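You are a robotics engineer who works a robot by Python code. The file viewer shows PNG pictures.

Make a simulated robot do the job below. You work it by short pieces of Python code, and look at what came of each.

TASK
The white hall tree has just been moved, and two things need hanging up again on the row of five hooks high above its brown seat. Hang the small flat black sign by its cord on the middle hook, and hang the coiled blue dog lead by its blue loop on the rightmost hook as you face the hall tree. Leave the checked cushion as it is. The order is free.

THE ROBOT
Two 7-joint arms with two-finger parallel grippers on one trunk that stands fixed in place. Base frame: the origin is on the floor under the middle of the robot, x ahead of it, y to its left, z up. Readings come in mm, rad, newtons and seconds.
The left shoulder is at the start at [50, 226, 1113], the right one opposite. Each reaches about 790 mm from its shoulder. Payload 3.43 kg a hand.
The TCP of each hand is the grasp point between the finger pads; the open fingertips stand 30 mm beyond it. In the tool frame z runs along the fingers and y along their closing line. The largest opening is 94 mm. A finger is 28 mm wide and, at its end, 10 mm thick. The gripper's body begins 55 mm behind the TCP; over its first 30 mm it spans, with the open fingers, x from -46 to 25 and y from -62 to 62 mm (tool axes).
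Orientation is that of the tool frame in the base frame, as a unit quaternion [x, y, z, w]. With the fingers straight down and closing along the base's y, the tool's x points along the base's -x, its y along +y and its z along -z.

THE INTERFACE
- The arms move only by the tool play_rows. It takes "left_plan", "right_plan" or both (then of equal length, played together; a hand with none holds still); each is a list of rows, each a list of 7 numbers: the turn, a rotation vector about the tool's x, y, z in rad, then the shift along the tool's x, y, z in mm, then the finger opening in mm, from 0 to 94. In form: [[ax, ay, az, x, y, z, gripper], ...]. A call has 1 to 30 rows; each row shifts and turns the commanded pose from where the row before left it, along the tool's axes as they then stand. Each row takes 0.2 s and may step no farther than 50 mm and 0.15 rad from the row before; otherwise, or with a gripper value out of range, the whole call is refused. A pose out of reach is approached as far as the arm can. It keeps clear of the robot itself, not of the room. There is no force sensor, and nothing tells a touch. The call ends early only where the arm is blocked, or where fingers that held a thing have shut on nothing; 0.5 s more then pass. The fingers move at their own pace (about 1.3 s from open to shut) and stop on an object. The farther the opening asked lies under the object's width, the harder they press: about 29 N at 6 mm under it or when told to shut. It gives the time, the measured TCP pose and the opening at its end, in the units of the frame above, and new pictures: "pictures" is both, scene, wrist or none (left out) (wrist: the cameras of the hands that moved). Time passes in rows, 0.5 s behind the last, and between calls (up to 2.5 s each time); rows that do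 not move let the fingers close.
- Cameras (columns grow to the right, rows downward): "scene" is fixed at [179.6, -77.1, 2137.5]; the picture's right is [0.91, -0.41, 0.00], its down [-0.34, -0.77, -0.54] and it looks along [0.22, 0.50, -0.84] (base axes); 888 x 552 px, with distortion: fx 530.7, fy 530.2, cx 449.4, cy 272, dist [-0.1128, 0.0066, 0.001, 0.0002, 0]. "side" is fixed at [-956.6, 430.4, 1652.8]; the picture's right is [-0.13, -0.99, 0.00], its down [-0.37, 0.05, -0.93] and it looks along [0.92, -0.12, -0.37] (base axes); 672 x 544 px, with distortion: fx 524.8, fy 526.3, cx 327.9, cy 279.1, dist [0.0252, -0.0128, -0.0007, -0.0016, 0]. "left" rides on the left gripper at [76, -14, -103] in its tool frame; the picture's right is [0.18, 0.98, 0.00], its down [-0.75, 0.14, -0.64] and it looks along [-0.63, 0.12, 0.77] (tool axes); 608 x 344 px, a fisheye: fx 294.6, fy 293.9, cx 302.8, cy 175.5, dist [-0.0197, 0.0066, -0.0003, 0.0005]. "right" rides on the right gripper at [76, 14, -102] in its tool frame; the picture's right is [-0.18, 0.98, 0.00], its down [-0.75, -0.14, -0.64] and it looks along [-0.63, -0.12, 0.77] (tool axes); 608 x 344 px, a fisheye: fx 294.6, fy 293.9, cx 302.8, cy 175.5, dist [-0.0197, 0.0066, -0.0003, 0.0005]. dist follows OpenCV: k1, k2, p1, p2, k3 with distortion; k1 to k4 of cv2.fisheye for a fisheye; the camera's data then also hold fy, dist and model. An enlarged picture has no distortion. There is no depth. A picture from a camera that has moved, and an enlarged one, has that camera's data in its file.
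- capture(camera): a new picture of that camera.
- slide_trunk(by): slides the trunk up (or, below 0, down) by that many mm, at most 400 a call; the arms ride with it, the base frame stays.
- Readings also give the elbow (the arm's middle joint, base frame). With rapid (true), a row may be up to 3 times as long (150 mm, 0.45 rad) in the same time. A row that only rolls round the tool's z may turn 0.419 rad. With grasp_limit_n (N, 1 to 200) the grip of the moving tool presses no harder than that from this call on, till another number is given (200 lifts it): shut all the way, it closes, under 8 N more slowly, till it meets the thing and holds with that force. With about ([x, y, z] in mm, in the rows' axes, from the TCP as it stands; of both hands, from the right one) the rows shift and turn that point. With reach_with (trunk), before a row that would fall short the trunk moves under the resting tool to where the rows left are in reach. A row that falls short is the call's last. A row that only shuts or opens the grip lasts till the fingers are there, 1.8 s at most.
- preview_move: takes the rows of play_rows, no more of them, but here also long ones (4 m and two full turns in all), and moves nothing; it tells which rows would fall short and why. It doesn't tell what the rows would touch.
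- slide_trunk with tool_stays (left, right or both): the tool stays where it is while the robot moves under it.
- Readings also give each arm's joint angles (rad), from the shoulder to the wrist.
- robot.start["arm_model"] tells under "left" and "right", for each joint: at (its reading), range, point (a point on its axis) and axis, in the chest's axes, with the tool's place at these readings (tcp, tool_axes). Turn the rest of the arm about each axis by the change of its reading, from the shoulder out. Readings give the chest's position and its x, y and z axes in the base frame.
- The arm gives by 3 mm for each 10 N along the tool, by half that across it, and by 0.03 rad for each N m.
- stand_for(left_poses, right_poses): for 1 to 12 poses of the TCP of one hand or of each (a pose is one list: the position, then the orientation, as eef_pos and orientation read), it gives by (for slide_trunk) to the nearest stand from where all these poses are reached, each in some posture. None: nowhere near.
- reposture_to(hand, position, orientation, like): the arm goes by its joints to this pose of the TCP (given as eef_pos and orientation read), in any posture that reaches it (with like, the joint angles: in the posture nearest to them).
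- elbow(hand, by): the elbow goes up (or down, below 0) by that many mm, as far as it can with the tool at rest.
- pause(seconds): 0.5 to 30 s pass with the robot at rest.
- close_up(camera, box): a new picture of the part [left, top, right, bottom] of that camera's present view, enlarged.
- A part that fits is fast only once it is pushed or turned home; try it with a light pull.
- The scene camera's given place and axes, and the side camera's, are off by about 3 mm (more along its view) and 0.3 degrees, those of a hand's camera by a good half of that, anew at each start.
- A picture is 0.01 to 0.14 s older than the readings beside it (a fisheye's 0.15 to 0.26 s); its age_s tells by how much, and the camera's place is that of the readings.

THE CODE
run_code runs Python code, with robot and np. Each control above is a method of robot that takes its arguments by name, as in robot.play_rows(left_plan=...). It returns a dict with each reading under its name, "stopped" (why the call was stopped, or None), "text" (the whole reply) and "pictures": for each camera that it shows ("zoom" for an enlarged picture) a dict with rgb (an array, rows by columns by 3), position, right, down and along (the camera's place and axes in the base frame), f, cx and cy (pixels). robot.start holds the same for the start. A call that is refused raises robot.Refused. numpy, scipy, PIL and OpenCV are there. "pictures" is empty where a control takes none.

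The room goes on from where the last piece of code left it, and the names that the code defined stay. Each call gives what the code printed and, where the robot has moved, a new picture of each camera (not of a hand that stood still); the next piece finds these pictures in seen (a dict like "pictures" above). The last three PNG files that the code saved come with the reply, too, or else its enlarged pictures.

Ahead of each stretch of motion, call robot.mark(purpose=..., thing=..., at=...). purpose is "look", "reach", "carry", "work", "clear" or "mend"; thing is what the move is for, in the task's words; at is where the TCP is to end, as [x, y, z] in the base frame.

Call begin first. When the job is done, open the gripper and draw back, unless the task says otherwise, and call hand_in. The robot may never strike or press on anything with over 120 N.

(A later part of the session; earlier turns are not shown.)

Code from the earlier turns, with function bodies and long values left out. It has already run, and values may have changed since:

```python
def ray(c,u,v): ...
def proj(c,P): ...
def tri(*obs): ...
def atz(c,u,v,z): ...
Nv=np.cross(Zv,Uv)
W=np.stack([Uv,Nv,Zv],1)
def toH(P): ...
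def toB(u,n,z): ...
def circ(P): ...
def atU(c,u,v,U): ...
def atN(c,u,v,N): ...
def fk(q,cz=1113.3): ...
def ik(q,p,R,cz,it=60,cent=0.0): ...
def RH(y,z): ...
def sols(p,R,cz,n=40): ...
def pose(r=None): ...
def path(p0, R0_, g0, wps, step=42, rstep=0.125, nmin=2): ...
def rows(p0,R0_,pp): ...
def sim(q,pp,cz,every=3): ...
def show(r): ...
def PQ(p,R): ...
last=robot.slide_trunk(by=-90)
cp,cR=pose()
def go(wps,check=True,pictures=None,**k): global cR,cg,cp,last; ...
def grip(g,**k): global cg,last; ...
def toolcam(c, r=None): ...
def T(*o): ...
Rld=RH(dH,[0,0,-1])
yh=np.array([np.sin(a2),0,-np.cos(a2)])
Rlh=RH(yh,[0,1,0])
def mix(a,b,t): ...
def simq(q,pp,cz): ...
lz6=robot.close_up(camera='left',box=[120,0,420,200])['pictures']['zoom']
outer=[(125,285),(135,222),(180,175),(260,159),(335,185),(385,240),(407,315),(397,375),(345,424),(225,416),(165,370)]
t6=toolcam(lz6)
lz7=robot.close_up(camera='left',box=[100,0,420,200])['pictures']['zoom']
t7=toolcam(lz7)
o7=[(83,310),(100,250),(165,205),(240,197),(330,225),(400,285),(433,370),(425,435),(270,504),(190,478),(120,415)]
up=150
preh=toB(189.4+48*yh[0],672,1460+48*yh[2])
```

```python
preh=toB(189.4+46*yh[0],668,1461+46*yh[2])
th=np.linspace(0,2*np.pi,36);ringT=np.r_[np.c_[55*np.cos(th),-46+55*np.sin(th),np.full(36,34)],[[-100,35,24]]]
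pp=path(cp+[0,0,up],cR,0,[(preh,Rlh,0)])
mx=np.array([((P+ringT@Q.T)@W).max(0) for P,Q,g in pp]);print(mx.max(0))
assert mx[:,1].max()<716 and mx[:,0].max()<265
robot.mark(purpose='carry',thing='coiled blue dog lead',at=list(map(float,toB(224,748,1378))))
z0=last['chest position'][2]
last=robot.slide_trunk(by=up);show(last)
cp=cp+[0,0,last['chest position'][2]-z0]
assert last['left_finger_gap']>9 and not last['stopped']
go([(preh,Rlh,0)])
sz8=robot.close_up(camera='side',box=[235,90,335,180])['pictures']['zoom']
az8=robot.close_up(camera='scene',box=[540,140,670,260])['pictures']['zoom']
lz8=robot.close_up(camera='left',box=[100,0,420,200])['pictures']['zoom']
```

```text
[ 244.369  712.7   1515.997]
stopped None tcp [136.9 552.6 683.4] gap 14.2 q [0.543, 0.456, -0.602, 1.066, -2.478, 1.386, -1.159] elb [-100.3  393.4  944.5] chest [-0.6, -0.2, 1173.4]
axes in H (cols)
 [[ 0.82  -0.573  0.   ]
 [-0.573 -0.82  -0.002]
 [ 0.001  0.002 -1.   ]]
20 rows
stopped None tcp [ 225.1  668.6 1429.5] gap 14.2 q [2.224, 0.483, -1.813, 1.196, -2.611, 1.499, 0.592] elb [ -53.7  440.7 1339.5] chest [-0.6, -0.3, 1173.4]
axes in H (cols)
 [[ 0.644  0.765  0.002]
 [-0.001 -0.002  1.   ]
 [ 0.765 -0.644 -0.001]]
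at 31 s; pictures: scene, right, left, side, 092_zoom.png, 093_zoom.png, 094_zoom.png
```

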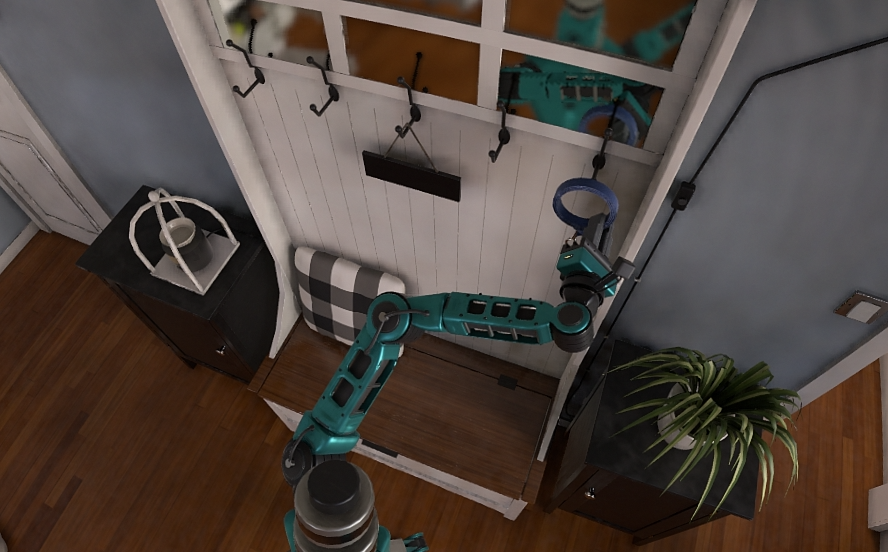

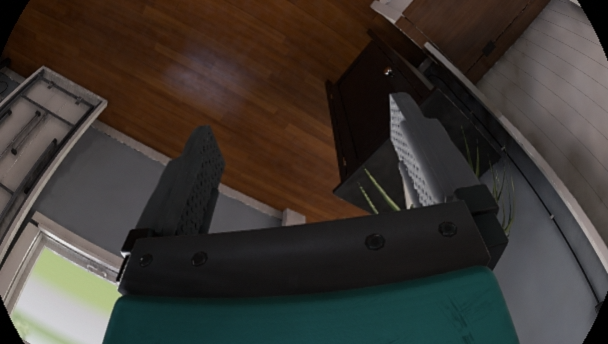

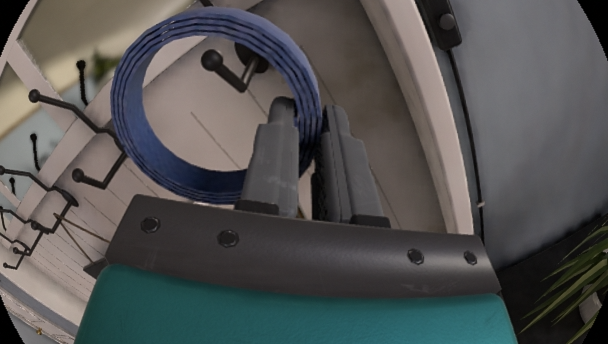

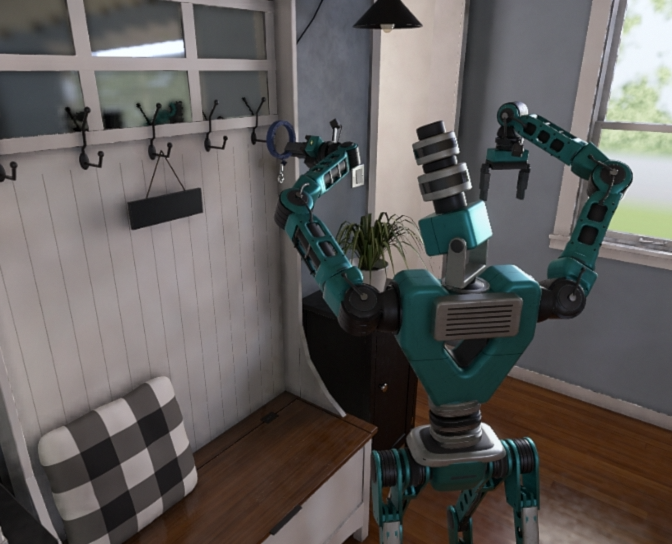

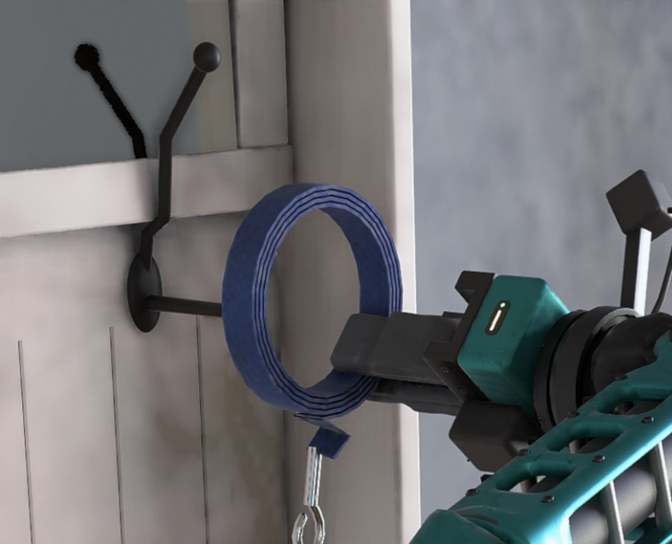

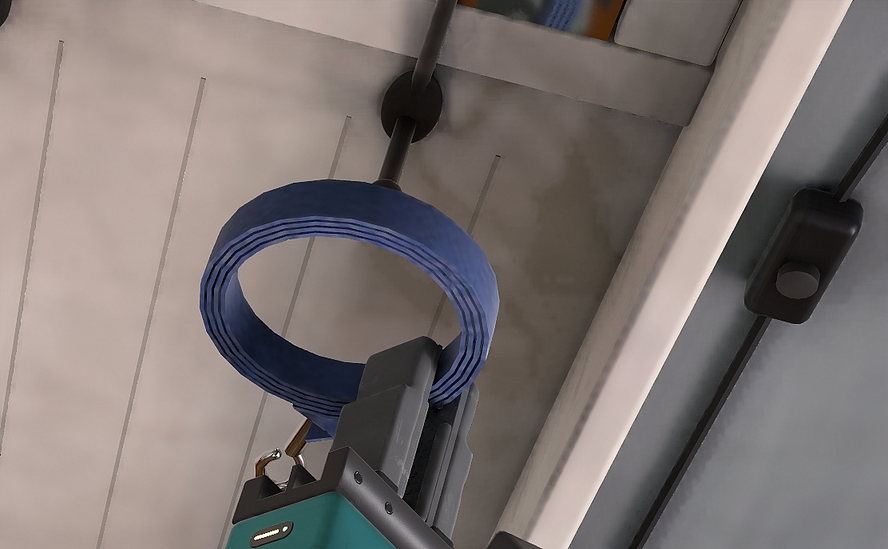

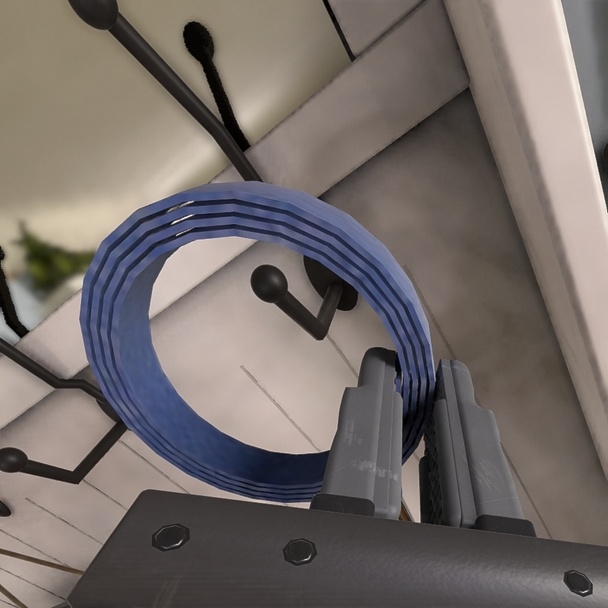

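```python
from scipy.optimize import least_squares
def fitring(obs):
    def res(x):
        out=[]
        for c,u,v in obs:
            o,d=ray(c,u,v);P=(o+d*(x[1]-o@Nv)/(d@Nv))@W
            out.append(np.hypot(P[0]-x[0],P[2]-x[2])-x[3])
        return out
    s=least_squares(res,[189,690,1450,44]);return s.x.round(1),np.abs(s.fun).max().round(1)
obs=[(sz8,u,v) for u,v in [(322,208),(268,300),(305,388),(390,290),(283,238),(370,230)]]+[(az8,u,v) for u,v in [(224,300),(320,236),(462,320),(250,255),(410,262),(270,370)]]
print(fitring(obs))
print('ball in hand cam',atN(lz8,268,283,731.7),atN(lz8,320,333,743.3))
p,R=pose();print(toH(p+R@[0,-46,14]))
```

```text
(array([ 188.4,  682.3, 1458.4,   43.6]), np.float64(1.1))
ball in hand cam [ 191.5  731.7 1478.5] [ 192.1  743.3 1449.6]
[ 189.9  682.7 1459.1]
at 31 s; pictures: none, as the robot has not moved
```

```python
b=cp.copy()
go([(b+toB(1.3,40,0),Rlh,0),(b+toB(1.3,62,-7),Rlh,0),(b+toB(1.3,73,-28),Rlh,0),(b+toB(1.3,76,-49.5),Rlh,0)],step=16)
sz9=robot.close_up(camera='side',box=[225,105,325,195])['pictures']['zoom']
az9=robot.close_up(camera='scene',box=[540,140,670,250])['pictures']['zoom']
lz9=robot.close_up(camera='left',box=[80,0,280,150])['pictures']['zoom']
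```

```text
9 rows
stopped None tcp [ 226.1  744.1 1381.8] gap 14.2 q [2.124, 0.485, -1.915, 1.014, -2.635, 1.279, 0.66] elb [ -43.1  452.6 1311.2] chest [-1.1, -0.4, 1173.3]
axes in H (cols)
 [[ 0.647  0.763 -0.002]
 [-0.001  0.003  1.   ]
 [ 0.763 -0.647  0.003]]
at 34 s; pictures: scene, left, side, 098_zoom.png, 099_zoom.png, 100_zoom.png
```

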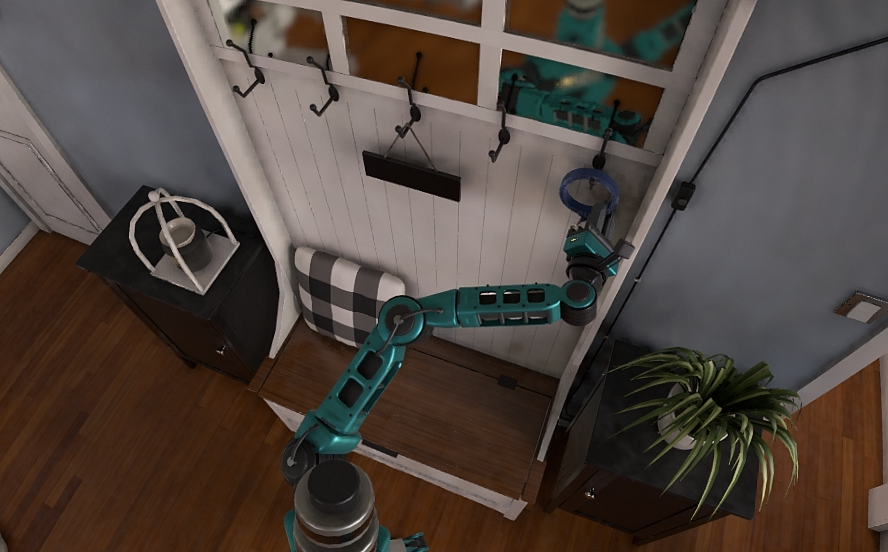

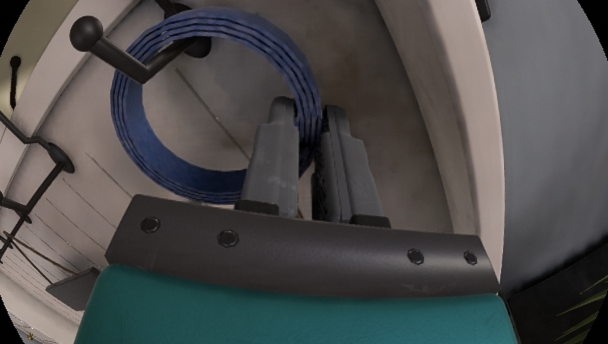

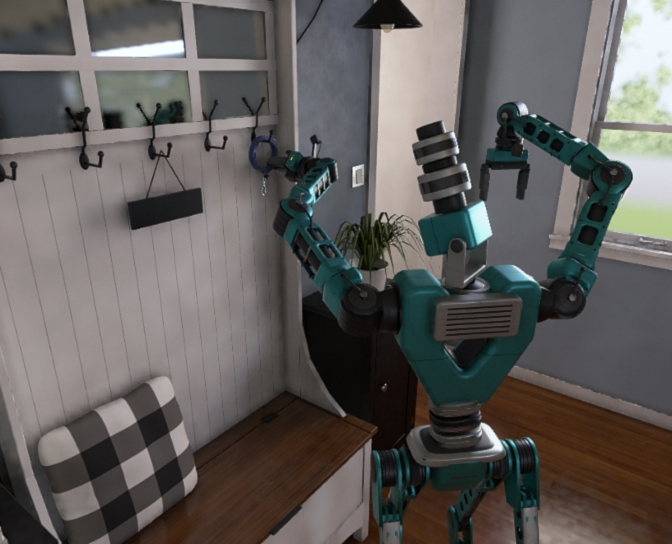

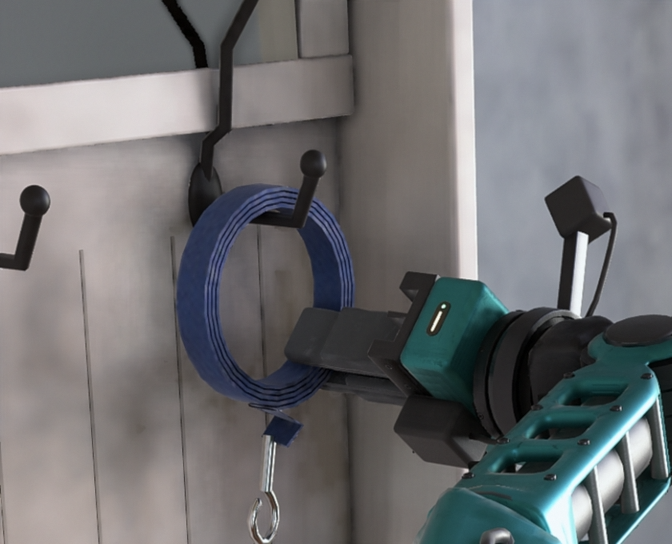

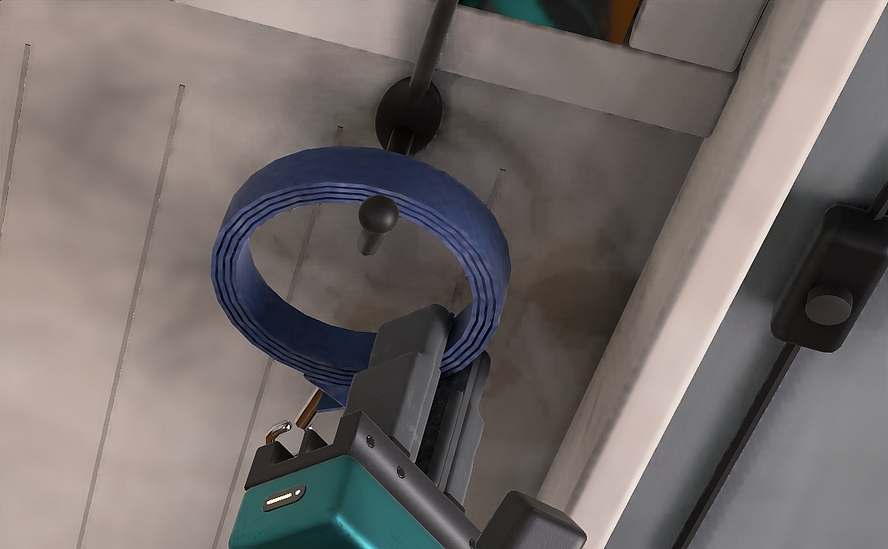

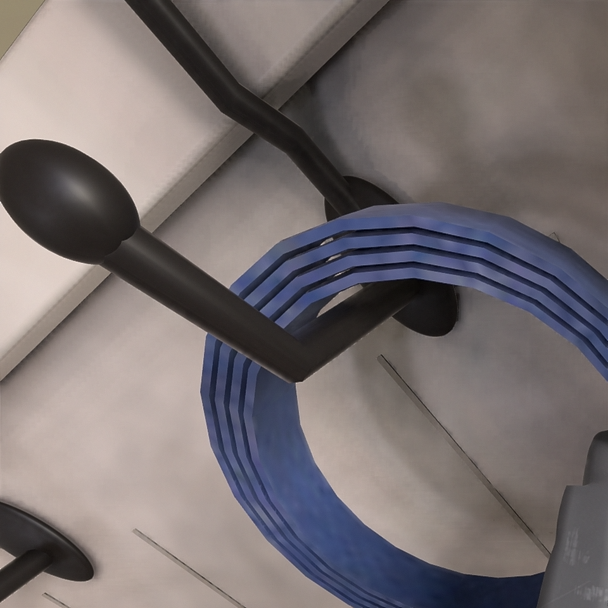

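```python
b=cp.copy();end=b+toB(-20,-140,0)
robot.mark(purpose='clear',thing='coiled blue dog lead',at=list(map(float,end)))
grip(42)
go([(b+toB(0,-50,0),Rlh,42),(end,Rlh,94)],step=28)
f1=robot.close_up(camera='side',box=[110,90,320,240])['pictures']['zoom']
f2=robot.close_up(camera='scene',box=[340,80,670,280])['pictures']['zoom']
```

```text
stopped None tcp [ 225.1  744.7 1378.5] gap 41.9 q [2.121, 0.483, -1.916, 1.014, -2.637, 1.279, 0.665] elb [ -42.9  454.2 1311.1] chest [-0.9, -0.3, 1173.2]
axes in H (cols)
 [[ 0.647  0.763 -0.002]
 [-0.001  0.003  1.   ]
 [ 0.763 -0.647  0.003]]
7 rows
stopped None tcp [ 207.   605.1 1379.2] gap 94.1 q [2.327, 0.552, -1.957, 1.583, -2.524, 1.71, 0.808] elb [ -80.7  437.8 1352.8] chest [-0.8, -0.3, 1173.7]
axes in H (cols)
 [[ 0.651  0.759 -0.004]
 [ 0.003  0.003  1.   ]
 [ 0.759 -0.651 -0.001]]
at 36 s; pictures: scene, left, side, 105_zoom.png, 106_zoom.png
```

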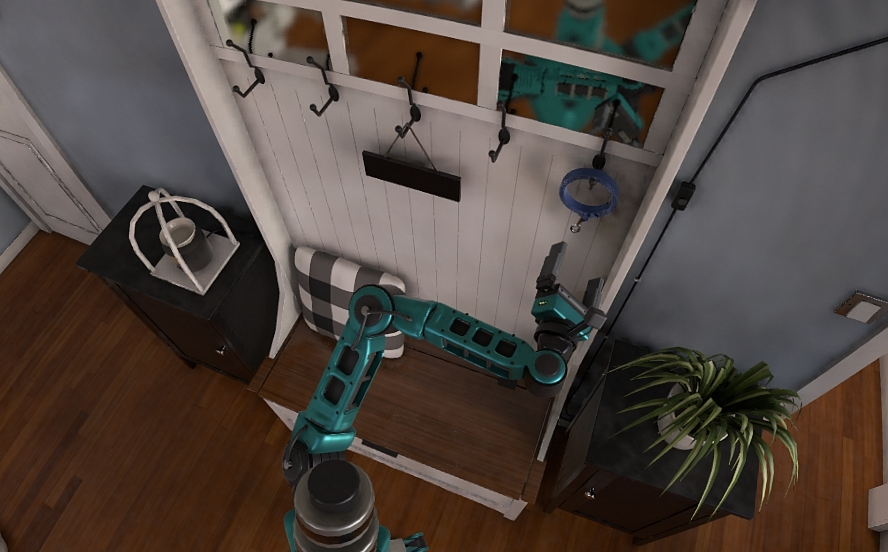

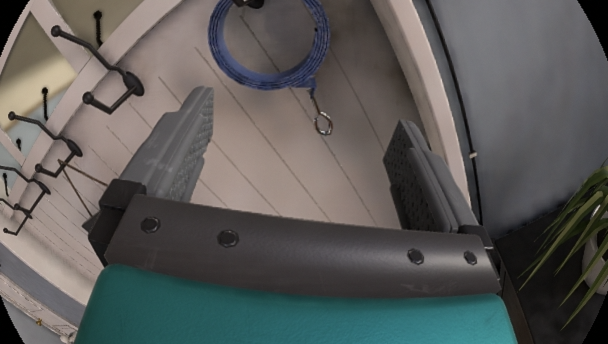

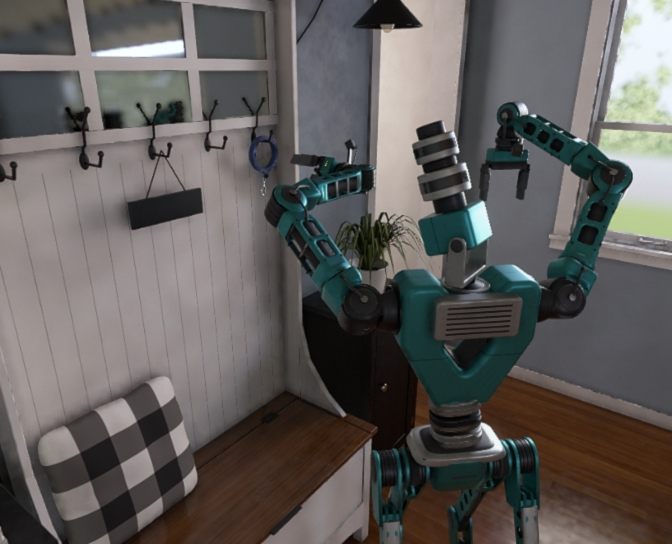

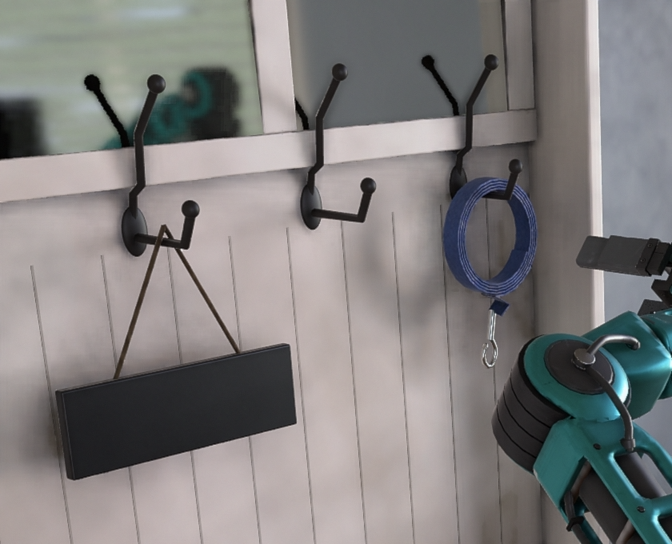

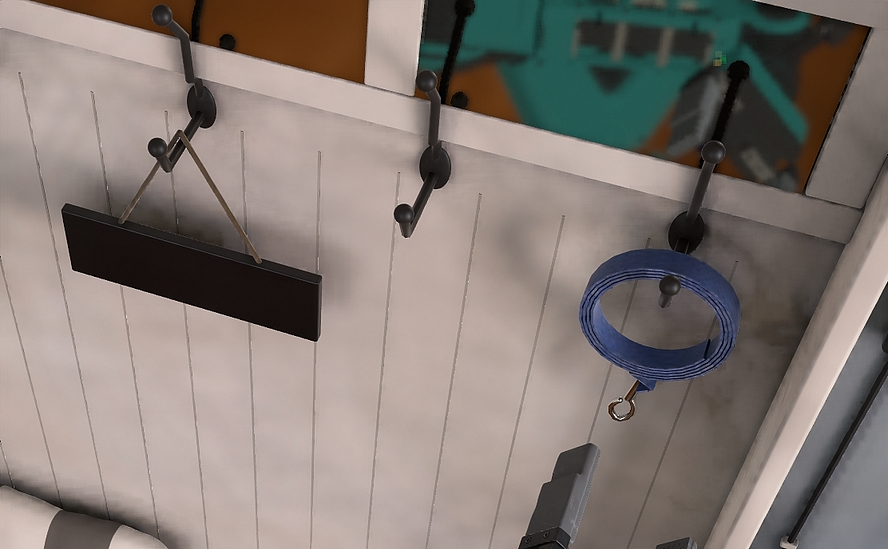

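Request:
hand_in()

```text
Handed in.
```

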